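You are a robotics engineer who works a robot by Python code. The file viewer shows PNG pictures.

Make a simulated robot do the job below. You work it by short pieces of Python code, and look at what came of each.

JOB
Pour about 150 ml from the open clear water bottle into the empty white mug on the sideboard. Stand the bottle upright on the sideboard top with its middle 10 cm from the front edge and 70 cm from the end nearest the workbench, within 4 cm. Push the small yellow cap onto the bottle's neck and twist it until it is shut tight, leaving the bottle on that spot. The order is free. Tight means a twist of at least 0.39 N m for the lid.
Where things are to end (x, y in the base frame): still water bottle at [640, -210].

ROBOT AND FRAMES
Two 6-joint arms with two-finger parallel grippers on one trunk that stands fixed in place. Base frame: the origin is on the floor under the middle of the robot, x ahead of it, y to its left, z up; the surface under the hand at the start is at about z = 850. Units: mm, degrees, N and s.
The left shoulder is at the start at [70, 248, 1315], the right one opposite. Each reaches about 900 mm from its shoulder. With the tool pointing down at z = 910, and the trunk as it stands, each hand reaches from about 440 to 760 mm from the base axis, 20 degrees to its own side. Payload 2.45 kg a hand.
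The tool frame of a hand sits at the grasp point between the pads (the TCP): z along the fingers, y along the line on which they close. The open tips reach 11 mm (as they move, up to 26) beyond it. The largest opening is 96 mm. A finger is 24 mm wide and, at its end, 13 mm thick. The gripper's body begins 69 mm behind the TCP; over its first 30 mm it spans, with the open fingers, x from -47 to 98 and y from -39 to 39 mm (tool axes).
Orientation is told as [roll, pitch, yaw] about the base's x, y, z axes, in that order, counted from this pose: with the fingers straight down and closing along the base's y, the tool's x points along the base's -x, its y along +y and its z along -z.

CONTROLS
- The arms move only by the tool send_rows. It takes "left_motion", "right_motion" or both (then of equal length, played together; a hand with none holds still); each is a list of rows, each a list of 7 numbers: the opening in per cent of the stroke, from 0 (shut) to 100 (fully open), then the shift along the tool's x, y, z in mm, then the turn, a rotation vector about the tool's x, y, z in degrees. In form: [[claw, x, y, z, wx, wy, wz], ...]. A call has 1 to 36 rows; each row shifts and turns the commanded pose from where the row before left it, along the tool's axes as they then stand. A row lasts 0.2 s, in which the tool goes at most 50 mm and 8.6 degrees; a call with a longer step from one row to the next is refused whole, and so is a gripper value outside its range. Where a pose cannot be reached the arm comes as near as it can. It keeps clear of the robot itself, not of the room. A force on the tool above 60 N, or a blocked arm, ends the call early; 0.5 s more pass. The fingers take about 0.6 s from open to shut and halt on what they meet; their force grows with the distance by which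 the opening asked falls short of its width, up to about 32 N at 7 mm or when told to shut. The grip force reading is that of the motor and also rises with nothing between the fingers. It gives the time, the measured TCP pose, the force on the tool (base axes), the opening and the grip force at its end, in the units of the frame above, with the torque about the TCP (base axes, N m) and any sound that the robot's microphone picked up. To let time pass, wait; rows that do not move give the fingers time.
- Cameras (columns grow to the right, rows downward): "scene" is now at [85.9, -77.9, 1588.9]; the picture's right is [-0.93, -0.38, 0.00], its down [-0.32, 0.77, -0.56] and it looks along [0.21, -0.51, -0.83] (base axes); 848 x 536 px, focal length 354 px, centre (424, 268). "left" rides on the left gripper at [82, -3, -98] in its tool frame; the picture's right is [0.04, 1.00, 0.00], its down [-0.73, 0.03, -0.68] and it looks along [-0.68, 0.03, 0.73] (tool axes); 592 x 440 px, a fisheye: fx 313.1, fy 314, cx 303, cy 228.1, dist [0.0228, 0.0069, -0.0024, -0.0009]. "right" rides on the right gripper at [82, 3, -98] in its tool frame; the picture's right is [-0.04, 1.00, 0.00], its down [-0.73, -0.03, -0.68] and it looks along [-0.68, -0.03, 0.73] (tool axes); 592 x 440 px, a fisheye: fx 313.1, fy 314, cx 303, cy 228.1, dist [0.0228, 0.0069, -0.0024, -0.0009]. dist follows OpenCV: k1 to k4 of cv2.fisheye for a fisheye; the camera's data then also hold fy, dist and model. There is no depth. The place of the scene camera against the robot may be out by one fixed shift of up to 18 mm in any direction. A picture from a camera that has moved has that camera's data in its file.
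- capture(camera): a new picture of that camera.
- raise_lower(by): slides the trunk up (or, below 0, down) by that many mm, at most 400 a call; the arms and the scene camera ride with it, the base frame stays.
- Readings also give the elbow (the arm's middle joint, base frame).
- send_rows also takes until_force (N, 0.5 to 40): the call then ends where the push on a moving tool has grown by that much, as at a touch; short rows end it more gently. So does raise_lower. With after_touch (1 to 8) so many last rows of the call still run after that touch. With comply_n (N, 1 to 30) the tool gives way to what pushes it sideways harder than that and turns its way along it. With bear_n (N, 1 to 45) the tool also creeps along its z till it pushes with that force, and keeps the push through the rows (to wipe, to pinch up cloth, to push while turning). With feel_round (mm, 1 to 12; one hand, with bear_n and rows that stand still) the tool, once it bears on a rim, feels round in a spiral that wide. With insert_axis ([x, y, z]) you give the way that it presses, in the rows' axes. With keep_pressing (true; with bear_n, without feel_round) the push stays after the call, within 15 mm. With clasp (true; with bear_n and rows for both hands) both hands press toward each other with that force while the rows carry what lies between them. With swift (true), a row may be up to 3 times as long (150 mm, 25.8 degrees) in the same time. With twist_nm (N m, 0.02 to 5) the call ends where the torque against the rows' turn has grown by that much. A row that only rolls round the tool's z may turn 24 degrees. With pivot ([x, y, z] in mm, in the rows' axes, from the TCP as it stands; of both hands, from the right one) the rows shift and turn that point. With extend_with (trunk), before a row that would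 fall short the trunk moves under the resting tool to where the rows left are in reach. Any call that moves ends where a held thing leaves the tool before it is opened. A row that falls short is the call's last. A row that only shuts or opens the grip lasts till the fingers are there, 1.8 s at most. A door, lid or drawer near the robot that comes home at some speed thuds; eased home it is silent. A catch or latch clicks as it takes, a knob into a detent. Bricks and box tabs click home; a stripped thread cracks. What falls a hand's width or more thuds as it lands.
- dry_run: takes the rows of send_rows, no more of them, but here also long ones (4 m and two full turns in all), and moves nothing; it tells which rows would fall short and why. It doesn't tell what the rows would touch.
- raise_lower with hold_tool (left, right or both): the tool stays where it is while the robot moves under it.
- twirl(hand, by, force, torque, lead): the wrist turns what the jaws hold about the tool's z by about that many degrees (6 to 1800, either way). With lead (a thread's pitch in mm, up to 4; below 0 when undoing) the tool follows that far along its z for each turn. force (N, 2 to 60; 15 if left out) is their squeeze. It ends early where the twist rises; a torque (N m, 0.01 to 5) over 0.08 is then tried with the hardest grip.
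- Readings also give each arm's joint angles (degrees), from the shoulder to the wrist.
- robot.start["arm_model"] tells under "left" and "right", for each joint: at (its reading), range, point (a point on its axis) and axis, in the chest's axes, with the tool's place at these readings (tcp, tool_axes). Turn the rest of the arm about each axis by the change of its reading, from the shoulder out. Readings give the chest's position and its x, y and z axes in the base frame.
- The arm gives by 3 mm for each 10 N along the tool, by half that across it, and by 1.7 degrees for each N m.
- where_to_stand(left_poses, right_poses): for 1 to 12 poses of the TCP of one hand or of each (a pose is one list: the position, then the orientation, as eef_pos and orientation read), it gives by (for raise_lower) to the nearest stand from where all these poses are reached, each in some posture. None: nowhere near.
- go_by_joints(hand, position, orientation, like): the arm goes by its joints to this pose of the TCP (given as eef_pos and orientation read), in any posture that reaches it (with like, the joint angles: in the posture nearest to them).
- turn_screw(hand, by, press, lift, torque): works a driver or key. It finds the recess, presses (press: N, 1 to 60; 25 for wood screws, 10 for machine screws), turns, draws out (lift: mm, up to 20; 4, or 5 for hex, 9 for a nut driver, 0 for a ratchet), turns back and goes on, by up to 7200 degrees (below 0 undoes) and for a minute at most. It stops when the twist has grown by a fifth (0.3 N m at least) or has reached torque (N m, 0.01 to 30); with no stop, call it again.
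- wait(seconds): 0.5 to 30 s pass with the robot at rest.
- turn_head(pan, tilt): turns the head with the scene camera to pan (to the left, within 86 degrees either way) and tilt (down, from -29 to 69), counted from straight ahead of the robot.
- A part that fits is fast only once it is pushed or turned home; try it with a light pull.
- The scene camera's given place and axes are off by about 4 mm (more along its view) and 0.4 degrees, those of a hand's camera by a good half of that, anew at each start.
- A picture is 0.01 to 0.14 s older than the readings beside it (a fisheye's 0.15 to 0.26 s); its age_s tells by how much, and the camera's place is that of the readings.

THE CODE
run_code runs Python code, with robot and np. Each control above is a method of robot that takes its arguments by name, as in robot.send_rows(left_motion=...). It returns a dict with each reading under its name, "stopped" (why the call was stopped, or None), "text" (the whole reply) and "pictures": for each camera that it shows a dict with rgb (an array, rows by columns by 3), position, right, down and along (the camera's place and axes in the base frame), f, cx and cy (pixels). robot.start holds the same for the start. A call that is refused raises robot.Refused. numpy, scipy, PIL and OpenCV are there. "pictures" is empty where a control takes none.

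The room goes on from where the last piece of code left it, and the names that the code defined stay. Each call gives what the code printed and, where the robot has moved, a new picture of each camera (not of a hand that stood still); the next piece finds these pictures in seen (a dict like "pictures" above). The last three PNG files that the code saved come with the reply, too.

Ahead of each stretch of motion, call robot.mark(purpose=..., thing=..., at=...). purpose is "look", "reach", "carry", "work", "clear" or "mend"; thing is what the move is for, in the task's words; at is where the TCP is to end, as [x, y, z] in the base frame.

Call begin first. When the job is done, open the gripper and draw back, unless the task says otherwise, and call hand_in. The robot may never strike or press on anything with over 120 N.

Request:
begin()

```text
The code runs in /workdir/runs/start0.
t: 0.0
left_eef_pos: [564.0, 248.1, 1239.5]
left_orientation: [0.1, 0.1, 0.0]
left_contact_force: [0.5, -0.2, 0.6]
left_ft_torque: [-0.03, 0.04, 0.01]
left_grip_width: 95.8
left_grasp_force: 0.1
left_joint angles: [147.8, 0.1, 0.0, 96.3, -0.1, -51.4, 0.0]
left_elbow: [296.0, 247.2, 1616.1]
right_eef_pos: [418.5, -493.8, 1173.4]
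right_orientation: [0.1, 0.0, 0.0]
right_contact_force: [0.3, -0.1, 0.4]
right_ft_torque: [0.0, -0.02, 0.01]
right_grip_width: 95.7
right_grasp_force: 0.1
right_joint angles: [169.8, 62.5, 0.0, 114.7, -68.9, -69.4, 23.4]
right_elbow: [131.9, -584.5, 1477.9]
trunk travel left (down, up): [-800.0, 40.0]
chest position: [2.8, -2.3, 1315.2]
chest axes: [[1.0, 0.0004, -0.0032], [-0.0004, 1.0, 0.0015], [0.0032, -0.0015, 1.0]]
head pan, tilt: [-67.7, 56.1]
at 0 s; pictures: scene, right, left
```

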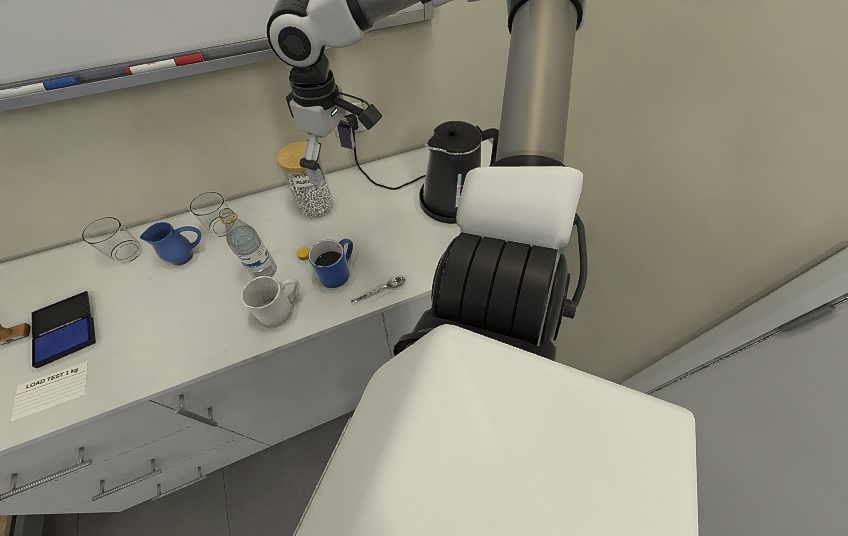

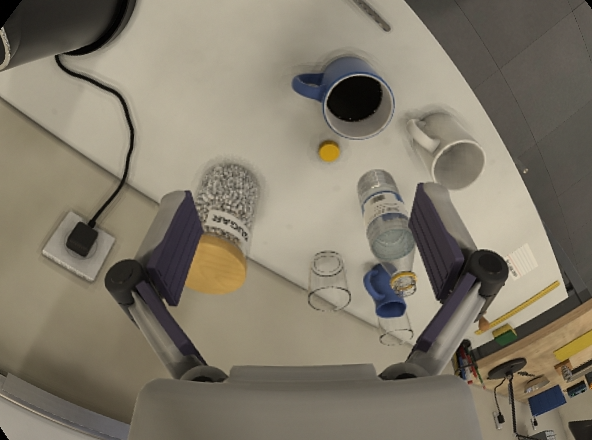

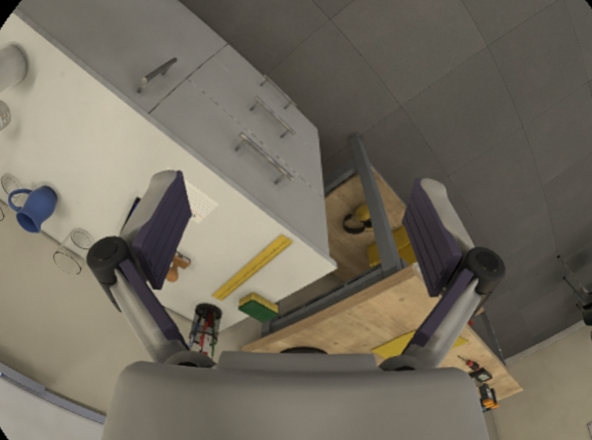

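```python
import numpy as np, cv2, json
from PIL import Image
st=robot.start
print(st.keys())
for k,p in st['pictures'].items():
    print(k,{a:(b if a!='rgb' else b.shape) for a,b in p.items()})
print(st['arm_model'])
def crop(p,x0,y0,x1,y1,s,name,grid=None):
    im=p['rgb'] if isinstance(p,dict) else p
    c=cv2.resize(np.ascontiguousarray(im[y0:y1,x0:x1]),None,fx=s,fy=s,interpolation=cv2.INTER_CUBIC)
    if grid:
        for x in range((x0//grid+1)*grid,x1,grid):
            X=int((x-x0+0.5)*s); cv2.line(c,(X,0),(X,8),(255,0,0),1); cv2.putText(c,str(x),(X-12,20),0,0.4,(255,0,0),1)
        for y in range((y0//grid+1)*grid,y1,grid):
            Y=int((y-y0+0.5)*s); cv2.line(c,(0,Y),(8,Y),(255,0,0),1); cv2.putText(c,str(y),(10,Y+4),0,0.4,(255,0,0),1)
    Image.fromarray(c).save(name)
P0=st['pictures']
crop(P0['scene'],170,170,420,340,5,'a.png',20)
crop(P0['right'],280,40,510,330,4,'b.png',20)
```

```text
dict_keys(['stopped', 'text', 't', 'left_eef_pos', 'left_orientation', 'left_contact_force', 'left_ft_torque', 'left_grip_width', 'left_grasp_force', 'left_joint angles', 'left_elbow', 'right_eef_pos', 'right_orientation', 'right_contact_force', 'right_ft_torque', 'right_grip_width', 'right_grasp_force', 'right_joint angles', 'right_elbow', 'trunk travel left (down, up)', 'chest position', 'chest axes', 'head pan, tilt', 'pictures', 'arm_model'])
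scene {'position': array([  85.9,  -77.9, 1588.9]), 'right': array([-0.9252, -0.3794,  0.0024]), 'down': array([-0.3167,  0.7687, -0.5557]), 'along': array([ 0.209 , -0.5149, -0.8314]), 'f': 353.5, 'cx': 424.0, 'cy': 268.0, 'age_s': 0.043, 'rgb': (536, 848, 3)}
right {'position': array([ 337. , -488.5, 1267.9]), 'right': array([0.0387, 0.9992, 0.0011]), 'down': array([ 0.7348, -0.0292,  0.6776]), 'along': array([ 0.6772, -0.0254, -0.7354]), 'f': 313.1, 'cx': 303.0, 'cy': 228.1, 'fy': 314.0, 'dist': array([ 0.0228,  0.0069, -0.0024, -0.0009]), 'model': 'fisheye', 'age_s': 0.204, 'rgb': (440, 592, 3)}
left {'position': array([ 480.1,  243.4, 1336.3]), 'right': array([-0.0414,  0.9992,  0.0014]), 'down': array([0.7345, 0.0294, 0.6779]), 'along': array([ 0.6773,  0.029 , -0.7351]), 'f': 313.1, 'cx': 303.0, 'cy': 228.1, 'fy': 314.0, 'dist': array([ 0.0228,  0.0069, -0.0024, -0.0009]), 'model': 'fisheye', 'age_s': 0.165, 'rgb': (440, 592, 3)}
{'left': {'at': [147.81, 0.11, 0.0, 96.31, -0.07, -51.37, -0.01], 'range': [[-66.0, 170.0], [-23.0, 147.0], [0.0, 0.0], [2.0, 144.0], [-164.0, 164.0], [-115.0, 115.0], [-172.0, 172.0]], 'point': [[65.8, 177.9, 0.2], [65.8, 250.2, 0.1], [125.6, 250.5, 95.7], [291.3, 251.4, 302.3], [388.6, 251.3, 264.9], [554.7, 251.1, 133.7], [555.0, 251.0, 78.7]], 'axis': [[0.0, -1.0, 0.0015], [-0.848, 0.0008, 0.53], [0.0, 0.0, 0.0], [-0.001, 1.0, -0.0031], [-0.7846, 0.0011, 0.62], [0.0002, -1.0, 0.0021], [-0.0054, 0.0021, 1.0]], 'slides': [False, False, False, False, False, False, False], 'tcp': [555.8, 250.7, -72.9], 'tool_axes': [[-1.0, 0.0, -0.0054], [0.0, 1.0, -0.0021], [0.0054, -0.0021, -1.0]]}, 'right': {'at': [169.81, 62.55, 0.0, 114.75, -68.95, -69.37, 23.37], 'range': [[-66.0, 170.0], [-23.0, 147.0], [0.0, 0.0], [2.0, 144.0], [-164.0, 164.0], [-115.0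, 115.0], [-172.0, 172.0]], 'point': [[65.8, -174.0, 0.7], [65.8, -246.3, 0.8], [74.9, -346.2, 52.2], [126.5, -579.5, 166.5], [227.2, -567.5, 142.4], [409.4, -489.0, 68.7], [409.7, -489.1, 13.7]], 'axis': [[0.0, -1.0, 0.0015], [0.9848, -0.0003, -0.1738], [0.0, 0.0, 0.0], [0.1543, 0.4623, 0.8732], [0.8608, 0.3709, -0.3485], [0.3972, -0.9177, 0.0043], [0.0055, -0.0023, -1.0]], 'slides': [False, False, False, False, False, False, False], 'tcp': [410.5, -489.5, -137.9], 'tool_axes': [[-1.0, -0.0006, -0.0055], [-0.0005, 1.0, -0.0023], [0.0055, -0.0023, -1.0]]}}
at 0 s; pictures: a.png, b.png
```

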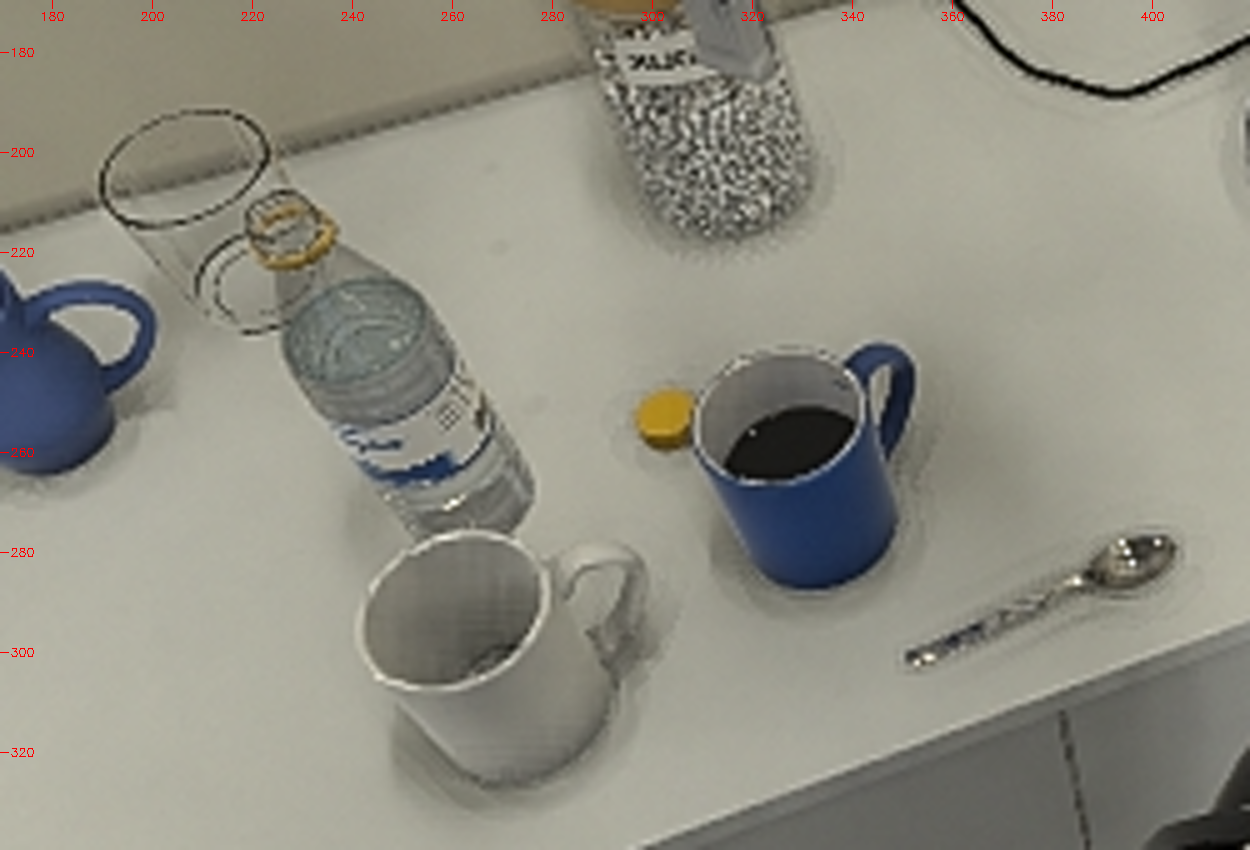

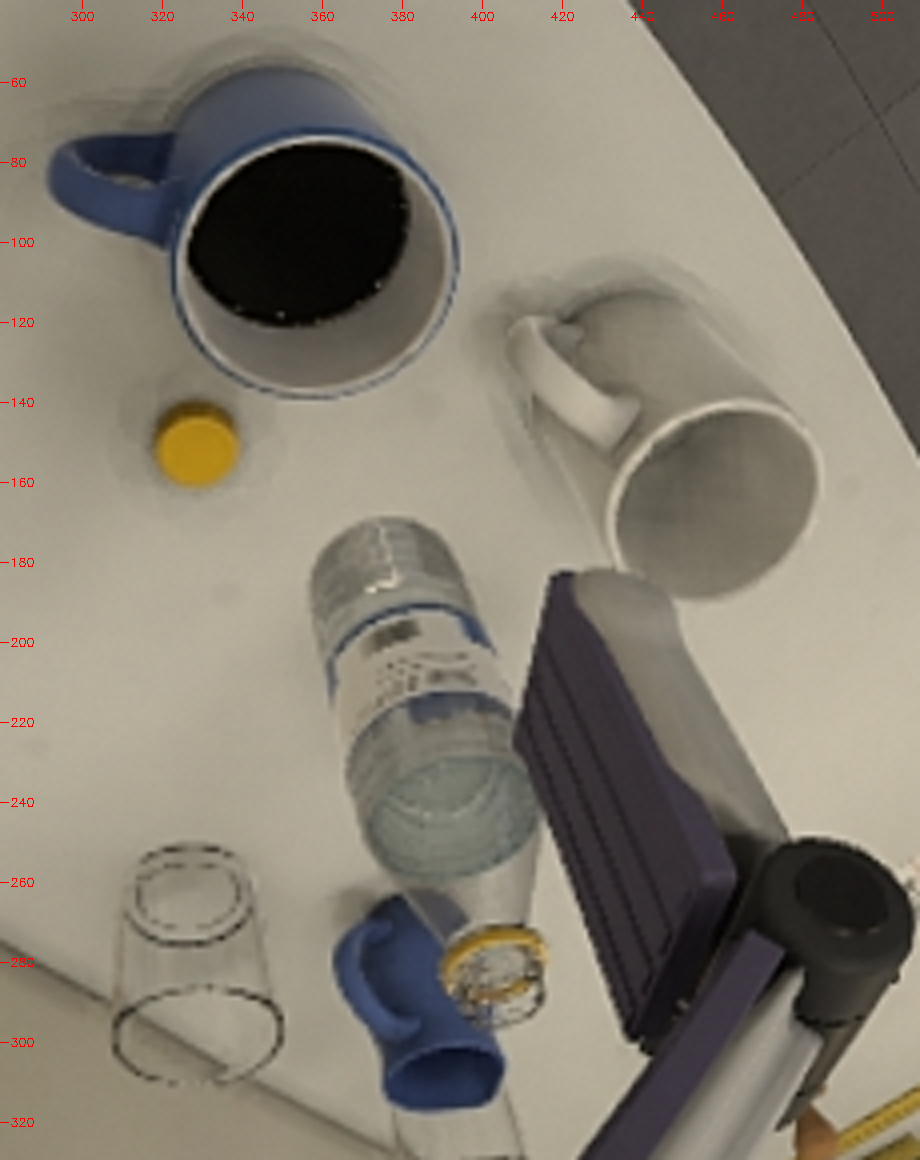

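```python
from scipy.spatial.transform import Rotation as Rot
from scipy.optimize import least_squares
def ray(p,u,v):
    fx=p['f']; fy=p.get('fy',fx)
    x=(u-p['cx'])/fx; y=(v-p['cy'])/fy
    if p.get('model')=='fisheye':
        td=np.hypot(x,y); k=p['dist']; t=td
        for _ in range(20):
            f=t*(1+k[0]*t**2+k[1]*t**4+k[2]*t**6+k[3]*t**8)-td
            df=1+3*k[0]*t**2+5*k[1]*t**4+7*k[2]*t**6+9*k[3]*t**8
            t-=f/df
        s=np.sin(t)/td if td>1e-9 else 1
        d=np.array([x*s,y*s,np.cos(t)])
    else: d=np.array([x,y,1.])
    w=d[0]*p['right']+d[1]*p['down']+d[2]*p['along']
    return np.array(p['position'],float),w/np.linalg.norm(w)
def proj(p,X):
    X=np.atleast_2d(np.array(X,float))-p['position']
    x=X@p['right'];y=X@p['down'];z=X@p['along']
    fx=p['f']; fy=p.get('fy',fx)
    if p.get('model')=='fisheye':
        r=np.hypot(x,y); t=np.arctan2(r,z); k=p['dist']
        td=t*(1+k[0]*t**2+k[1]*t**4+k[2]*t**6+k[3]*t**8)
        return np.c_[p['cx']+fx*td*x/r,p['cy']+fy*td*y/r]
    return np.c_[p['cx']+fx*x/z,p['cy']+fy*y/z]
def onz(p,u,v,z):
    o,d=ray(p,u,v); return o+d*(z-o[2])/d[2]
def tri(obs):
    A=np.zeros((3,3));b=np.zeros(3);rs=[]
    for p,u,v in obs:
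        o,d=ray(p,u,v);M=np.eye(3)-np.outer(d,d);A+=M;b+=M@o;rs.append((o,M))
    X=np.linalg.solve(A,b)
    return X.round(1),[round(float(np.linalg.norm(M@(X-o))),1) for o,M in rs]
S,Rr,L=P0['scene'],P0['right'],P0['left']
print('cap',tri([(S,302.8,251.8),(Rr,328.5,152)]))
print('bottle top',tri([(S,226,213),(Rr,403.7,286)]))
print('ring',tri([(S,228,217),(Rr,402.8,280)]))
print('water',tri([(S,240.5,236),(Rr,391.5,243.5)]))
print('white mug rim',tri([(S,260,291.3),(Rr,458,164.3)]))
print('blue mug rim',tri([(S,325.5,252.3),(Rr,358,105.3)]))
print('glass rim',tri([(S,206.5,203),(Rr,329,298)]))
for uv in [(0,452),(150,400),(298,339),(420,294)]: print('front',onz(S,*uv,850).round())
for uv in [(0,262),(170,215),(280,186),(425,146)]: print('back',onz(S,*uv,850).round())
for uv in [(336,267),(200,153),(100,77),(250,318),(215,335)]: print('L',onz(L,*uv,850).round())
for uv in [(437,40),(475,90),(510,155)]: print('R front',onz(Rr,*uv,850).round())
```

```text
cap (array([ 569.3, -457.9,  858.1]), [5.4, 5.4])
bottle top (array([ 639.4, -379.2, 1052.3]), [3.4, 3.4])
ring (array([ 639.6, -378. , 1042.2]), [2.8, 2.8])
water (array([ 642.1, -379.1,  977.8]), [3.4, 3.4])
white mug rim (array([ 540.3, -292.5,  940.4]), [5.1, 5.1])
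blue mug rim (array([ 463.2, -431.7,  945.2]), [5.5, 5.5])
glass rim (array([ 838.6, -458.4,  927.2]), [3.3, 3.3])
front [845. 146. 850.]
front [659. -31. 850.]
front [ 458. -254.  850.]
front [ 252. -463.  850.]
back [1272. -143.  850.]
back [ 994. -430.  850.]
back [ 778. -644.  850.]
back [ 451. -980.  850.]
L [1052.  347.  850.]
L [752.  69. 850.]
L [593. -98. 850.]
L [1301.  118.  850.]
L [1429.  -14.  850.]
R front [ 394. -314.  850.]
R front [ 460. -243.  850.]
R front [ 566. -142.  850.]
at 0 s; pictures: none, as the robot has not moved
```

```python
robot.mark(purpose="look",thing="bottle, white mug and the target spot",at=[564.0,248.1,1239.5])
r=robot.turn_head(pan=-25,tilt=48)
print(r['text'])
S1=r['pictures'].get('scene') or robot.capture(camera='scene')['pictures']['scene']
print({a:b for a,b in S1.items() if a!='rgb'})
```

```text
t: 1.5
left_eef_pos: [563.7, 246.4, 1240.4]
left_orientation: [0.1, 0.1, 0.0]
left_contact_force: [0.0, 0.1, 0.3]
left_ft_torque: [0.0, -0.02, 0.03]
left_grip_width: 95.8
left_grasp_force: 0.1
left_joint angles: [147.8, 0.0, 0.0, 96.3, 0.0, -51.4, 0.0]
left_elbow: [297.1, 248.1, 1616.7]
right_eef_pos: [418.4, -493.6, 1173.1]
right_orientation: [0.2, 0.1, 0.0]
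right_contact_force: [0.7, 0.6, 0.0]
right_ft_torque: [-0.01, 0.02, 0.03]
right_grip_width: 95.7
right_grasp_force: 0.1
right_joint angles: [169.7, 62.5, 0.0, 114.8, -68.8, -69.3, 23.3]
right_elbow: [133.3, -582.1, 1481.4]
trunk travel left (down, up): [-800.0, 40.0]
chest position: [3.0, -2.3, 1315.2]
chest axes: [[1.0, 0.0, -0.0032], [0.0, 1.0, 0.0015], [0.0032, -0.0015, 1.0]]
head pan, tilt: [-25.0, 47.9]
{'position': array([ 138.3,  -41.2, 1601.2]), 'right': array([-0.423 , -0.9061,  0.    ]), 'down': array([-0.6747,  0.315 , -0.6675]), 'along': array([ 0.6048, -0.2824, -0.7446]), 'f': 353.5, 'cx': 424.0, 'cy': 268.0, 'age_s': 0.047}
at 2 s; pictures: scene
```

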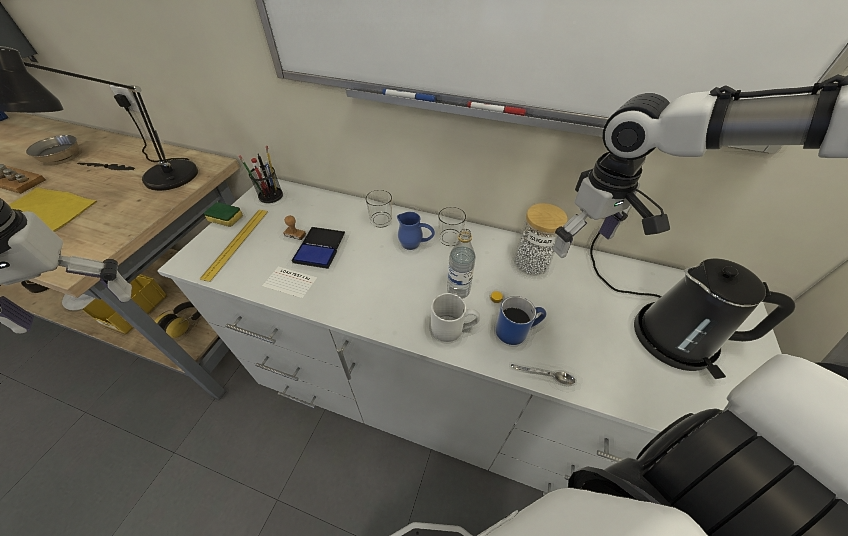

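```python
def avg(cam,n=4):
    ps=[robot.capture(camera=cam)['pictures'][cam] for _ in range(n)]
    p=dict(ps[-1]); p['rgb']=np.mean([q['rgb'] for q in ps],0).round().astype(np.uint8); return p
S1=avg('scene'); R1=avg('right')
crop(S1,415,215,555,355,8,'a.png',10)
crop(S1,540,120,690,270,7,'b.png',10)
crop(R1,345,100,495,305,6,'c.png',10)
```

```text
at 2 s; pictures: a.png, b.png, c.png
```

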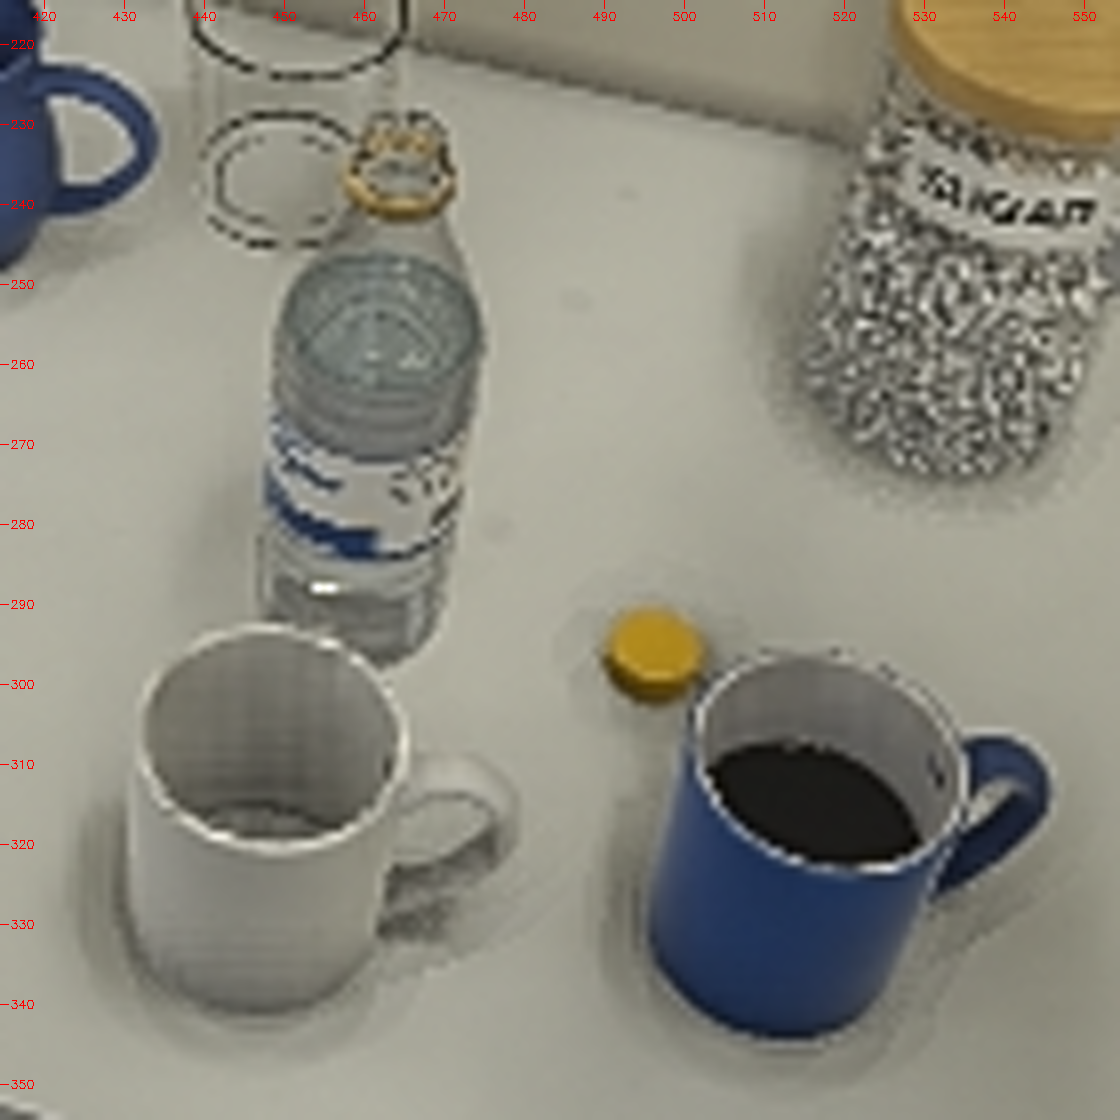

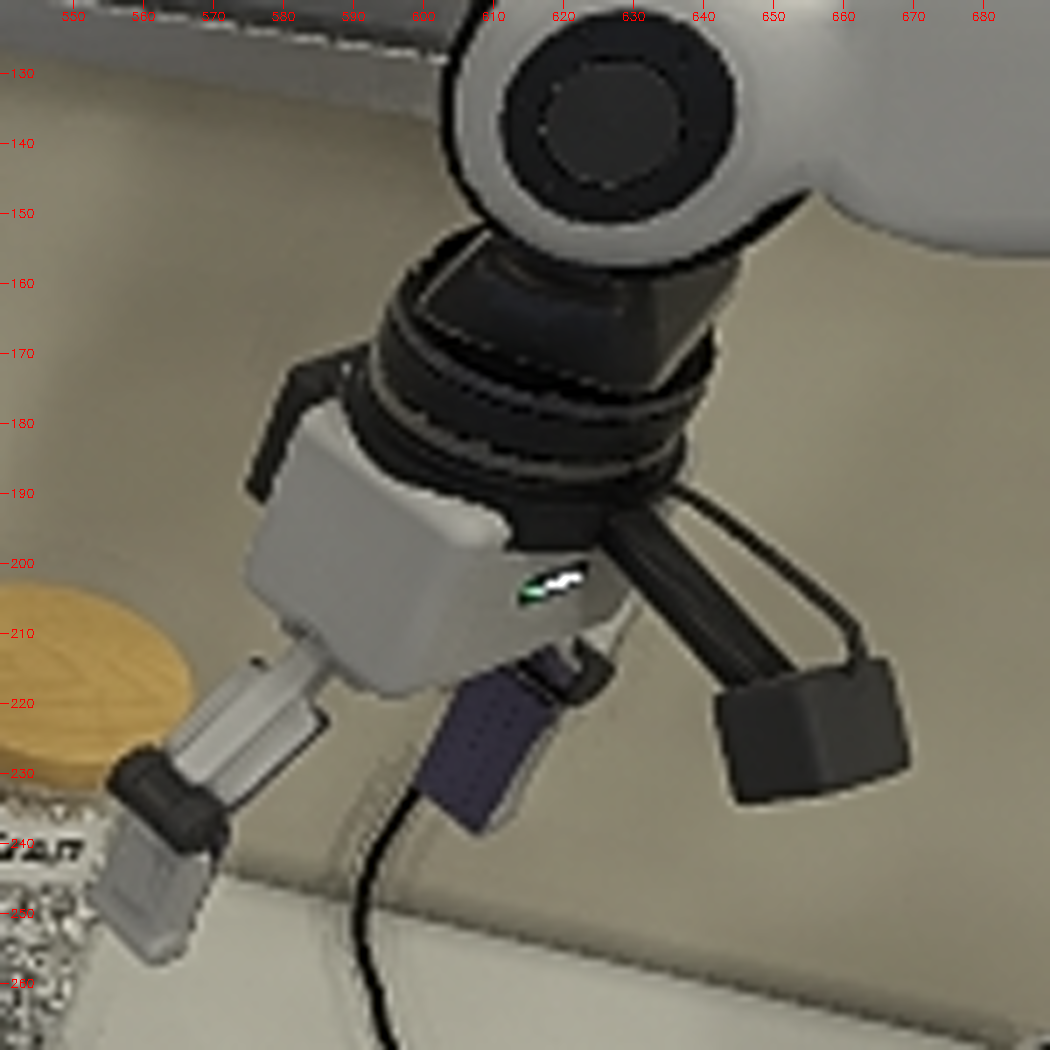

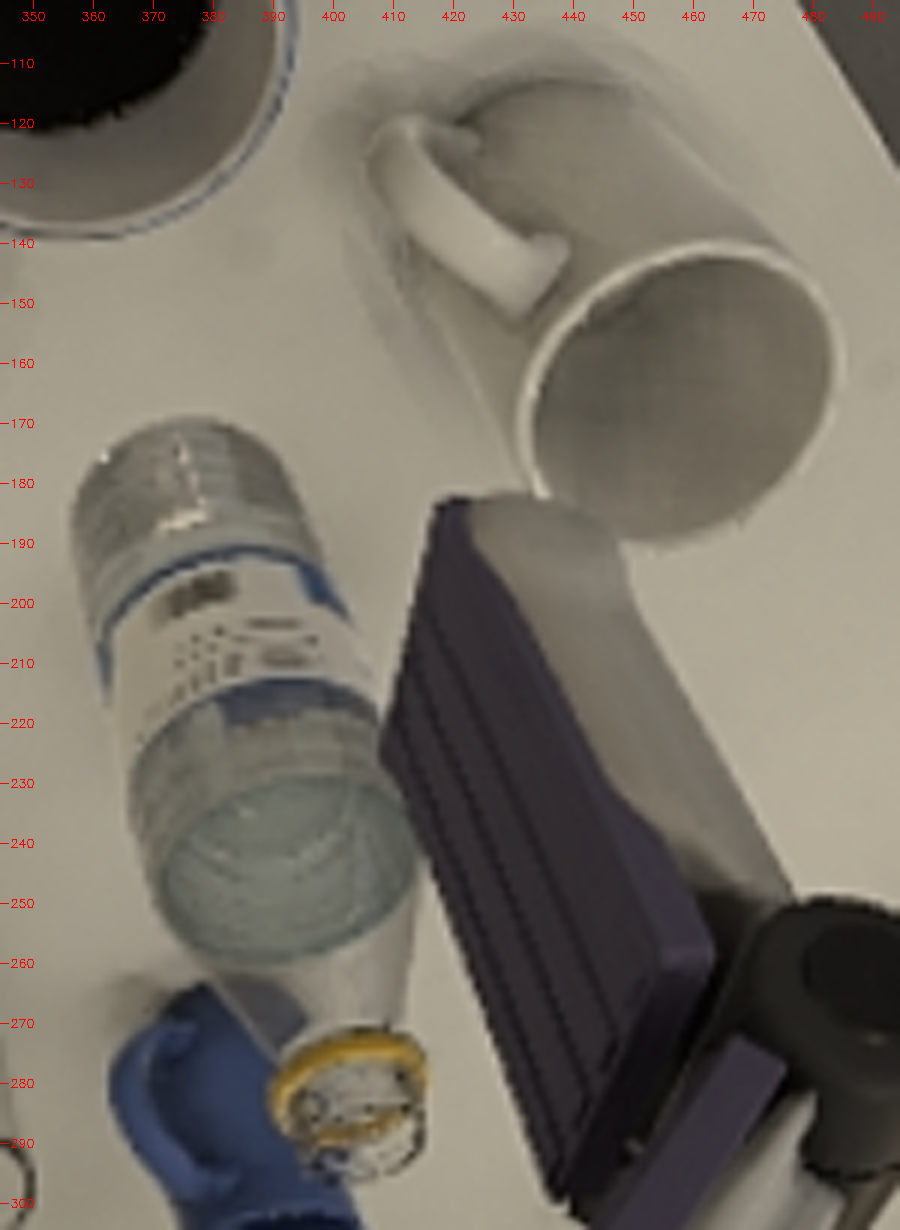

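```python
def cp(x0,y0,s,pts): return [(x0+X/s-0.5,y0+Y/s-0.5) for X,Y in pts]
s1=lambda pts:cp(415,215,8,pts); r1=lambda pts:cp(345,100,6,pts); s0=lambda pts:cp(170,170,5,pts); r0=lambda pts:cp(280,40,4,pts)
data={
'wrim':[('S1',s1([(270,626),(140,725),(404,745),(275,851),(175,660),(360,662),(180,815),(365,822)])),
        ('R1',r1([(705,247),(838,360),(522,425),(650,543),(600,288),(790,275),(780,480)])),
        ('S0',s0([(470,533),(360,632),(547,590),(435,689),(400,563),(515,655)]))],
'brim':[('S1',s1([(815,655),(697,725),(965,795),(850,870),(750,826),(900,685)])),
        ('R0',r0([(315,134),(174,265),(455,255),(310,394),(215,355),(410,355)])),
        ('S0',s0([(790,350),(697,425),(863,400),(770,483)]))],
'wbase':[('S1',s1([(255,1012),(165,978),(335,988)])),('R1',r1([(560,78),(480,105),(620,88)])),('S0',s0([(505,787),(580,742),(450,765)]))],
'captop':[('S1',s1([(608,647),(703,648),(655,608),(655,683)])),('R0',r0([(156,450),(239,450),(197,487),(197,415)])),('S0',s0([(636,415),(668,388),(662,435)]))],
'capbot':[('S1',s1([(655,702)])),('R0',r0([(197,399)])),('S0',s0([(668,450)]))],
'ring':[('S1',s1([(343,175),(457,178),(400,218)])),('R1',r1([(360,1030),(268,1100),(427,1075),(300,1050)])),('S0',s0([(337,228),(287,270),(250,245)]))],
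'top':[('S1',s1([(403,113),(356,150),(449,152),(402,187)])),('R1',r1([(360,1182),(425,1130),(297,1135)])),('S0',s0([(282,189),(245,220),(320,212),(280,244)]))],
'water':[('S1',s1([(380,255),(285,320),(478,330)])),('R1',r1([(310,775),(160,885),(412,850),(265,963),(200,810),(370,920)])),('S0',s0([(368,279),(287,342),(427,320),(345,385)]))],
'bbase':[('S1',s1([(370,667),(425,645)])),('R1',r1([(190,417),(110,445),(270,450)])),('S0',s0([(534,495),(515,530)]))],
'lab0':[('S1',s1([(370,560),(290,535),(440,530)])),('R1',r1([(250,548),(150,583),(300,560)]))],
'lab1':[('S1',s1([(375,462),(300,440),(450,437)])),('R1',r1([(300,678),(200,700),(145,745),(365,695)]))],
}
cams={'S1':S1,'R1':R1,'S0':S,'R0':Rr}
names=['sx','sy','sz','zt','wx','wy','wz','wr','wbr','bx','by','bz','br','cx','cy','cz','cr','ox','oy','zring','rring','ztop','rtop','zw','rw','rb','zl0','zl1','rl']
x0=[0,0,0,850,540,-292,945,40,38,463,-432,945,40,569,-458,863,15,640,-379,1042,16,1055,13,980,30,29,900,940,31]
def circ(v):
    return {'wrim':(v['wx'],v['wy'],v['wz'],v['wr']),'wbase':(v['wx'],v['wy'],v['zt']+2,v['wbr']),'brim':(v['bx'],v['by'],v['bz'],v['br']),
    'captop':(v['cx'],v['cy'],v['cz'],v['cr']),'capbot':(v['cx'],v['cy'],v['zt'],v['cr']),'ring':(v['ox'],v['oy'],v['zring'],v['rring']),'top':(v['ox'],v['oy'],v['ztop'],v['rtop']),
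    'water':(v['ox'],v['oy'],v['zw'],v['rw']),'bbase':(v['ox'],v['oy'],v['zt']+4,v['rb']),'lab0':(v['ox'],v['oy'],v['zl0'],v['rl']),'lab1':(v['ox'],v['oy'],v['zl1'],v['rl'])}
def res(x):
    v=dict(zip(names,x));C=circ(v);out=[]
    for k,l in data.items():
        cx,cy,cz,cr=C[k]
        for cn,pts in l:
            p=dict(cams[cn])
            if cn[0]=='S': p['position']=p['position']+x[:3]
            for u,w in pts:
                X=onz(p,u,w,cz); out.append((np.hypot(X[0]-cx,X[1]-cy)-cr)/(1.3 if cn[0]=='S' else 0.7))
    out+= list(x[:3]/10)+[(x[3]-850)/3]
    return out
f=least_squares(res,x0,loss='soft_l1')
V=dict(zip(names,f.x)); sd=np.sqrt(np.diag(np.linalg.inv(f.jac.T@f.jac)))
for n,a,b in zip(names,f.x,sd): print(n,round(a,1),round(b,1),end=' | ')
print(np.std(f.fun))
```

```text
sx -9.3 1.8 | sy -4.9 3.1 | sz 1.4 2.5 | zt 854.0 3.4 | wx 534.6 1.6 | wy -295.7 1.5 | wz 944.8 2.5 | wr 37.5 0.4 | wbr 37.9 1.0 | bx 457.2 1.2 | by -433.4 0.6 | bz 950.2 2.9 | br 37.3 0.4 | cx 559.9 2.0 | cy -459.1 0.5 | cz 865.9 3.5 | cr 15.2 0.4 | ox 628.5 2.4 | oy -381.4 0.9 | zring 1047.1 1.9 | rring 16.6 0.5 | ztop 1060.8 1.8 | rtop 14.1 0.5 | zw 988.0 2.3 | rw 28.9 0.4 | rb 33.3 1.4 | zl0 914.6 3.7 | zl1 961.5 3.2 | rl 33.1 1.5 | 1.0272806753929362
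at 2 s; pictures: none, as the robot has not moved
```

```python
AM=st['arm_model']
R0m=np.diag([-1.,1,-1])
def ori2R(o): return Rot.from_euler('xyz',o,degrees=True).as_matrix()@R0m
def R2ori(R): return Rot.from_matrix(R@R0m.T).as_euler('xyz',degrees=True)
def fk(h,q,chest,CA=np.eye(3),pts=False):
    m=AM[h]; R=np.eye(3); t=np.zeros(3); P=[]
    for i in range(7):
        a=np.array(m['axis'][i]); p=np.array(m['point'][i])
        P.append(chest+CA.T@(R@p+t))
        if np.linalg.norm(a)<0.5: continue
        Ri=Rot.from_rotvec(a/np.linalg.norm(a)*np.radians(q[i]-m['at'][i])).as_matrix()
        t=t+R@(p-Ri@p); R=R@Ri
    pos=chest+CA.T@(R@np.array(m['tcp'])+t); Rt=CA.T@R@np.array(m['tool_axes']).T
    return (pos,Rt,np.array(P)) if pts else (pos,Rt)
CA=np.array(st['chest axes'])
def ik(h,pos,R,chest,q0):
    idx=[0,1,3,4,5,6]; rg=np.array(AM[h]['range'])[idx]
    def full(x): q=np.zeros(7); q[idx]=x; return q
    def e(x):
        p,Rt=fk(h,full(x),chest,CA); return np.r_[p-pos,200*Rot.from_matrix(Rt@R.T).as_rotvec()]
    s=least_squares(e,np.clip(np.array(q0,float)[idx],rg[:,0]+.01,rg[:,1]-.01),bounds=(rg[:,0],rg[:,1]))
    return full(s.x),np.linalg.norm(s.fun)
def side(head,pitch):
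    h,p=np.radians([head,pitch]); z=np.array([np.cos(h)*np.cos(p),np.sin(h)*np.cos(p),-np.sin(p)])
    x=np.array([np.cos(h)*np.sin(p),np.sin(h)*np.sin(p),np.cos(p)]); return np.c_[x,np.cross(z,x),z]
print(fk('left',st['left_joint angles'],np.array(st['chest position']),CA))
for dz in (0,-100,-200,-280):
  for hd in (-60,-70,-80):
    q,e=ik('left',np.array([628.5,-381.4,965]),side(hd,10),np.array([3,-2.3,1315.2+dz]),[100,0,0,60,0,0,0])
    print(dz,hd,q.round(),round(e,1))
SH=np.array([V['sx'],V['sy'],V['sz']])
def shifted(p): q=dict(p); q['position']=p['position']+SH; return q
def box(x0,x1,y0,y1,z0,z1):
    c=np.array([[x,y,z] for x in(x0,x1) for y in(y0,y1) for z in(z0,z1)],float)
    return [(c[i],c[j]) for i in range(8) for j in range(i) if (c[i]!=c[j]).sum()==1]
def overlay(p,x0,y0,x1,y1,s,name,segs):
    c=cv2.resize(np.ascontiguousarray(p['rgb'][y0:y1,x0:x1]),None,fx=s,fy=s,interpolation=cv2.INTER_CUBIC)
    for sg in segs:
        uv=(proj(p,np.array(sg))-[x0,y0]+0.5)*s
        cv2.polylines(c,[uv.round().astype(np.int32)],False,(255,0,0),1)
    Image.fromarray(c).save(name)
pr=np.array(r['right_eef_pos']);RR=ori2R(r['right_orientation'])
segs=[[pr+RR@a,pr+RR@b] for a,b in box(-25,25,-39,39,-115,-69)+box(-12,12,48,61,-25,11)+box(-12,12,-61,-48,-25,11)]
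segs.append([pr+RR@np.array([40*np.cos(t),40*np.sin(t),-135]) for t in np.linspace(0,6.29,30)])
overlay(shifted(S1),540,120,690,270,7,'b.png',segs)
for i in range(3):
    w=robot.wait(seconds=1.0); print(w['t'],w['left_contact_force'],w['left_ft_torque'],w['right_contact_force'])
print(w['text'])
```

```text
(array([ 558.2109315 ,  248.78176791, 1240.85785209]), array([[-1.00001836e+00, -1.62584122e-04,  1.67695519e-03],
       [-1.46514774e-04,  1.00000340e+00, -4.12074104e-05],
       [-1.67634680e-03, -4.27515730e-05, -1.00002162e+00]]))
0 -60 [ 59. -23.   0.   5.  98. -54.  53.] 172.7
0 -70 [ 60. -23.   0.   5.  94. -57.  55.] 163.0
0 -80 [ 61. -23.   0.   6.  91. -60.  57.] 157.4
-100 -60 [ 66. -23.   0.   2.  93. -58.  66.] 182.8
-100 -70 [ 68. -23.   0.   3.  91. -61.  66.] 170.5
-100 -80 [ 69. -23.   0.   4.  88. -65.  67.] 161.8
-200 -60 [ 77. -23.   0.   2.  89. -62.  78.] 194.1
-200 -70 [ 77. -23.   0.   2.  88. -65.  78.] 180.0
-200 -80 [ 78. -23.   0.   2.  86. -68.  78.] 169.3
-280 -60 [ 85. -23.   0.   2.  86. -64.  89.] 199.6
-280 -70 [ 86. -23.   0.   2.  86. -67.  88.] 184.8
-280 -80 [ 86. -23.   0.   2.  85. -70.  87.] 173.4
2.5 [-0.9, 0.8, 0.3] [0.0, 0.04, -0.02] [-0.1, 0.9, -1.1]
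3.5 [-0.9, -1.0, -1.1] [0.02, -0.01, 0.02] [-0.4, -0.2, -0.2]
4.5 [0.2, 0.6, -0.2] [0.02, -0.03, -0.02] [-0.2, -0.2, -0.4]
t: 4.5
left_eef_pos: [563.6, 246.4, 1240.4]
left_orientation: [0.1, 0.1, 0.0]
left_contact_force: [0.2, 0.6, -0.2]
left_mean force: [-0.11, -0.09, 0.07]
left_ft_torque: [0.02, -0.03, -0.02]
left_grip_width: 95.8
left_grasp_force: 0.0
left_joint angles: [147.8, 0.0, 0.0, 96.3, 0.0, -51.4, 0.0]
left_elbow: [297.1, 248.1, 1616.7]
right_eef_pos: [418.3, -493.6, 1173.1]
right_orientation: [0.2, 0.1, 0.0]
right_contact_force: [-0.2, -0.2, -0.4]
right_mean force: [0.08, -0.06, -0.13]
right_ft_torque: [0.0, 0.03, 0.01]
right_grip_width: 95.7
right_grasp_force: 0.1
right_joint angles: [169.7, 62.5, 0.0, 114.8, -68.9, -69.3, 23.3]
right_elbow: [133.3, -582.1, 1481.4]
trunk travel left (down, up): [-800.0, 40.0]
chest position: [3.0, -2.2, 1315.2]
chest axes: [[1.0, 0.0, -0.0032], [0.0, 1.0, 0.0015], [0.0032, -0.0015, 1.0]]
head pan, tilt: [-25.0, 47.9]
at 4 s; pictures: scene, b.png
```

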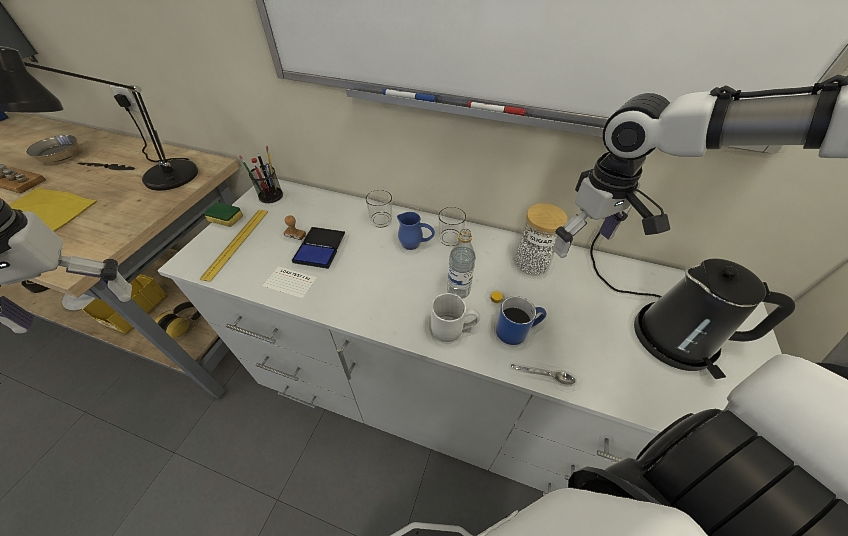

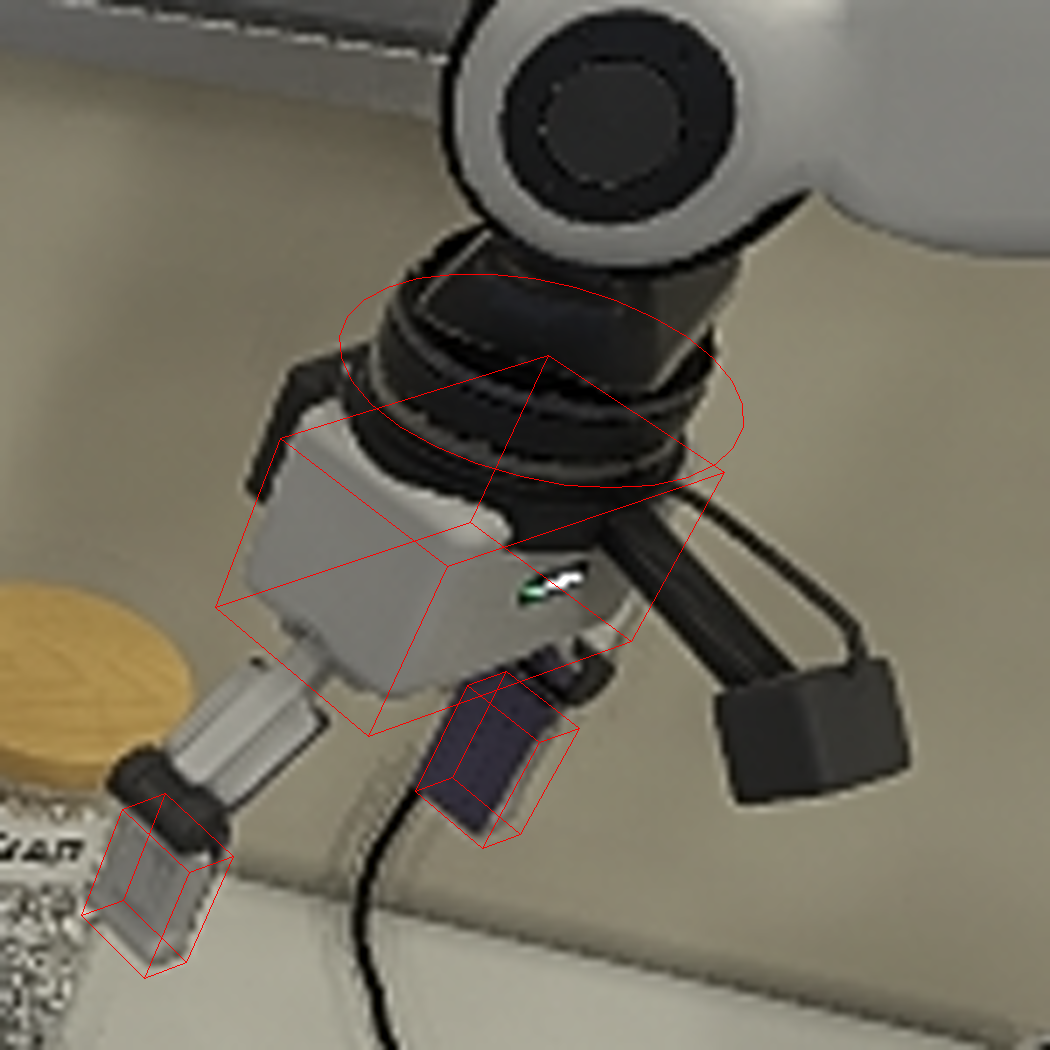

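```python
Ss=shifted(S1); S0s=shifted(S)
print('sugar lid',tri([(Ss,546.5,216),(R1,213,263),(S0s,298,154)]),onz(Ss,533,274,852).round())
print('sugar edges',[onz(Ss,u,216,1000).round() for u in (527,567)])
print('white handle',tri([(Ss,478,314),(R1,408,124),(S0s,298,284)]))
print('blue handle',tri([(Ss,545,312),(R1,293,82),(S0s,352,243)]))
print('glass',tri([(Ss,451.5,215.5),(R1,329,298),(S0s,206.5,203)]))
print('jug',onz(Ss,410,237,880).round(),onz(Ss,434,232,900).round(),'kettle',onz(Ss,680,335,860).round(),tri([(Ss,730,270),(S0s,452,131)]))
print('corner',onz(Ss,158.5,272,852).round(),[onz(Ss,u,v,852).round() for u,v in [(331,326),(531,390),(640,425)]])
print('card',[onz(Ss,u,v,852).round() for u,v in [(263,287),(304,297),(317,278),(279,268),(327,268),(293,262)]])
def tiltR(R,head,ang):  # tilt to the left of the heading
    a=np.array([np.cos(np.radians(head)),np.sin(np.radians(head)),0]); return Rot.from_rotvec(-a*np.radians(ang)).as_matrix()@R
for dz in (0,-80,-130,-180):
    ch=np.array([3,-2.3,1315.2+dz]); print('dz',dz)
    q=np.array(st['right_joint angles'])
    for nm,p,R in [('pre',[590,-490,1000],side(70,15)),('grasp',[628.5,-381.4,955],side(70,15)),('t45',[600,-315,960],tiltR(side(72,15),72,45)),('t85',[630,-325,985],tiltR(side(72,15),72,85)),('target',[640,-210,955],side(85,15)),('cap',[560,-459,862],ori2R([0,0,0])),('on',[640,-210,1060],ori2R([0,0,0]))]:
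        q,e=ik('right',np.array(p,float),R,ch,q); print('  ',nm,q.round(),round(e,1),fk('right',q,ch,CA,True)[2][3].round())
    for hd,pt in ((-80,5),(-90,5),(-100,5),(-90,12)):
        q,e=ik('left',np.array([640,-210,912.]),side(hd,pt),ch,[100,0,0,60,0,0,0]); print('   L',hd,pt,q.round(),round(e,1))
```

```text
sugar lid (array([ 613.5, -608.1, 1035.8]), [3.3, 8.9, 6.2]) [ 589. -599.  852.]
sugar edges [array([ 670., -599., 1000.]), array([ 626., -694., 1000.])]
white handle (array([ 498.6, -360. ,  908. ]), [7.5, 3.5, 4.4])
blue handle (array([ 437.6, -503.1,  915.9]), [3.2, 0.4, 3.4])
glass (array([ 821.7, -458.7,  936.9]), [0.6, 2.4, 2.3])
jug [ 846. -335.  880.] [ 816. -399.  900.] kettle [ 274. -795.  860.] (array([ 289.9, -777.6, 1085.6]), [2.5, 2.5])
corner [1042.  355.  852.] [array([661., -39., 852.]), array([ 317., -391.,  852.]), array([ 163., -548.,  852.])]
card [array([861.,  95., 852.]), array([780.,   2., 852.]), array([831., -45., 852.]), array([914.,  44., 852.]), array([856., -80., 852.]), array([920.,   3., 852.])]
dz 0
   pre [ 79.  41.   0.  33.  70. -99.  43.] 0.0 [ 342. -495. 1233.]
   grasp [ 80.  31.   0.  43.  76. -88.  37.] 0.0 [ 382. -441. 1231.]
   t45 [ 90.  30.   0.  73.  86. -80. -28.] 0.0 [ 396. -434. 1286.]
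   t85 [ 87.  28.   0.  67.  94. -88. -64.] 0.0 [ 398. -427. 1270.]
   target [ 83.  15.   0.  48.  74. -85.  35.] 0.0 [ 425. -348. 1243.]
   cap [ 99.  25.   0.  74.  -9. -25. -17.] 0.0 [ 409. -409. 1338.]
   on [120.  -5.   0.  78.   3. -42.   1.] 0.0 [ 408. -218. 1477.]
   L -80 5 [ 59. -22.   0.  10.  98. -56.  47.] 13.4
   L -90 5 [ 61. -21.   0.  10.  91. -60.  51.] 32.3
   L -100 5 [ 62. -21.   0.  10.  84. -65.  54.] 52.5
   L -90 12 [ 63. -21.   0.  10.  84. -57.  56.] 24.2
dz -80
   pre [ 99.  46.   0.  50.  57. -93.  43.] 0.0 [ 333. -517. 1245.]
   grasp [ 97.  35.   0.  59.  67. -83.  36.] 0.0 [ 379. -463. 1240.]
   t45 [104.  34.   0.  85.  80. -74. -27.] 0.0 [ 378. -459. 1283.]
   t85 [102.  33.   0.  79.  88. -83. -65.] 0.0 [ 385. -451. 1269.]
   target [ 97.  17.   0.  63.  71. -82.  34.] 0.0 [ 429. -359. 1249.]
   cap [112.  28.   0.  82. -21. -29.  -8.] 0.0 [ 389. -425. 1328.]
   on [128.  -5.   0.  78.   4. -50.   1.] 0.0 [ 382. -218. 1443.]
   L -80 5 [ 78. -23.   0.  36. 109. -63.  38.] 5.6
   L -90 5 [ 67. -21.   0.  10.  90. -65.  57.] 3.9
   L -100 5 [ 68. -21.   0.  10.  85. -70.  60.] 25.7
   L -90 12 [ 75. -22.   0.  23.  88. -62.  55.] 0.0
dz -130
   pre [109.  48.   0.  55.  51. -90.  47.] 0.0 [ 317. -528. 1236.]
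   grasp [105.  37.   0.  65.  63. -81.  39.] 0.0 [ 367. -474. 1235.]
   t45 [113.  37.   0.  90.  76. -69. -24.] 0.0 [ 358. -474. 1274.]
   t85 [110.  35.   0.  85.  85. -78. -63.] 0.0 [ 368. -465. 1262.]
   target [104.  18.   0.  69.  69. -81.  36.] 0.0 [ 423. -365. 1245.]
   cap [119.  29.   0.  86. -26. -32.  -4.] 0.0 [ 371. -433. 1316.]
   on [133.  -5.   0.  77.   4. -56.   1.] 0.0 [ 366. -218. 1416.]
   L -80 5 [ 86. -23.   0.  43. 110. -66.  39.] 18.3
   L -90 5 [ 83. -23.   0.  35. 100. -68.  47.] 0.0
   L -100 5 [ 72. -21.   0.  10.  85. -73.  63.] 11.7
   L -90 12 [ 86. -23.   0.  36.  94. -65.  51.] 6.4
dz -180
   pre [118.  50.   0.  59.  46. -88.  52.] 0.0 [ 299. -535. 1220.]
   grasp [113.  39.   0.  70.  58. -78.  42.] 0.0 [ 350. -483. 1224.]
   t45 [121.  39.   0.  94.  72. -65. -20.] 0.0 [ 333. -487. 1261.]
   t85 [118.  38.   0.  89.  81. -74. -60.] 0.0 [ 346. -477. 1250.]
   target [111.  19.   0.  73.  67. -81.  38.] 0.0 [ 411. -370. 1236.]
   cap [126.  30.   0.  88. -29. -37.  -2.] 0.0 [ 350. -438. 1300.]
   on [136.  -4.   0.  74.   4. -62.   1.] 0.0 [ 350. -219. 1384.]
   L -80 5 [ 93. -23.   0.  49. 110. -69.  42.] 29.1
   L -90 5 [ 90. -23.   0.  41. 101. -71.  48.] 9.6
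   L -100 5 [ 76. -22.   0.  10.  85. -76.  68.] 0.0
   L -90 12 [ 92. -23.   0.  41.  95. -68.  53.] 16.1
at 4 s; pictures: none, as the robot has not moved
```

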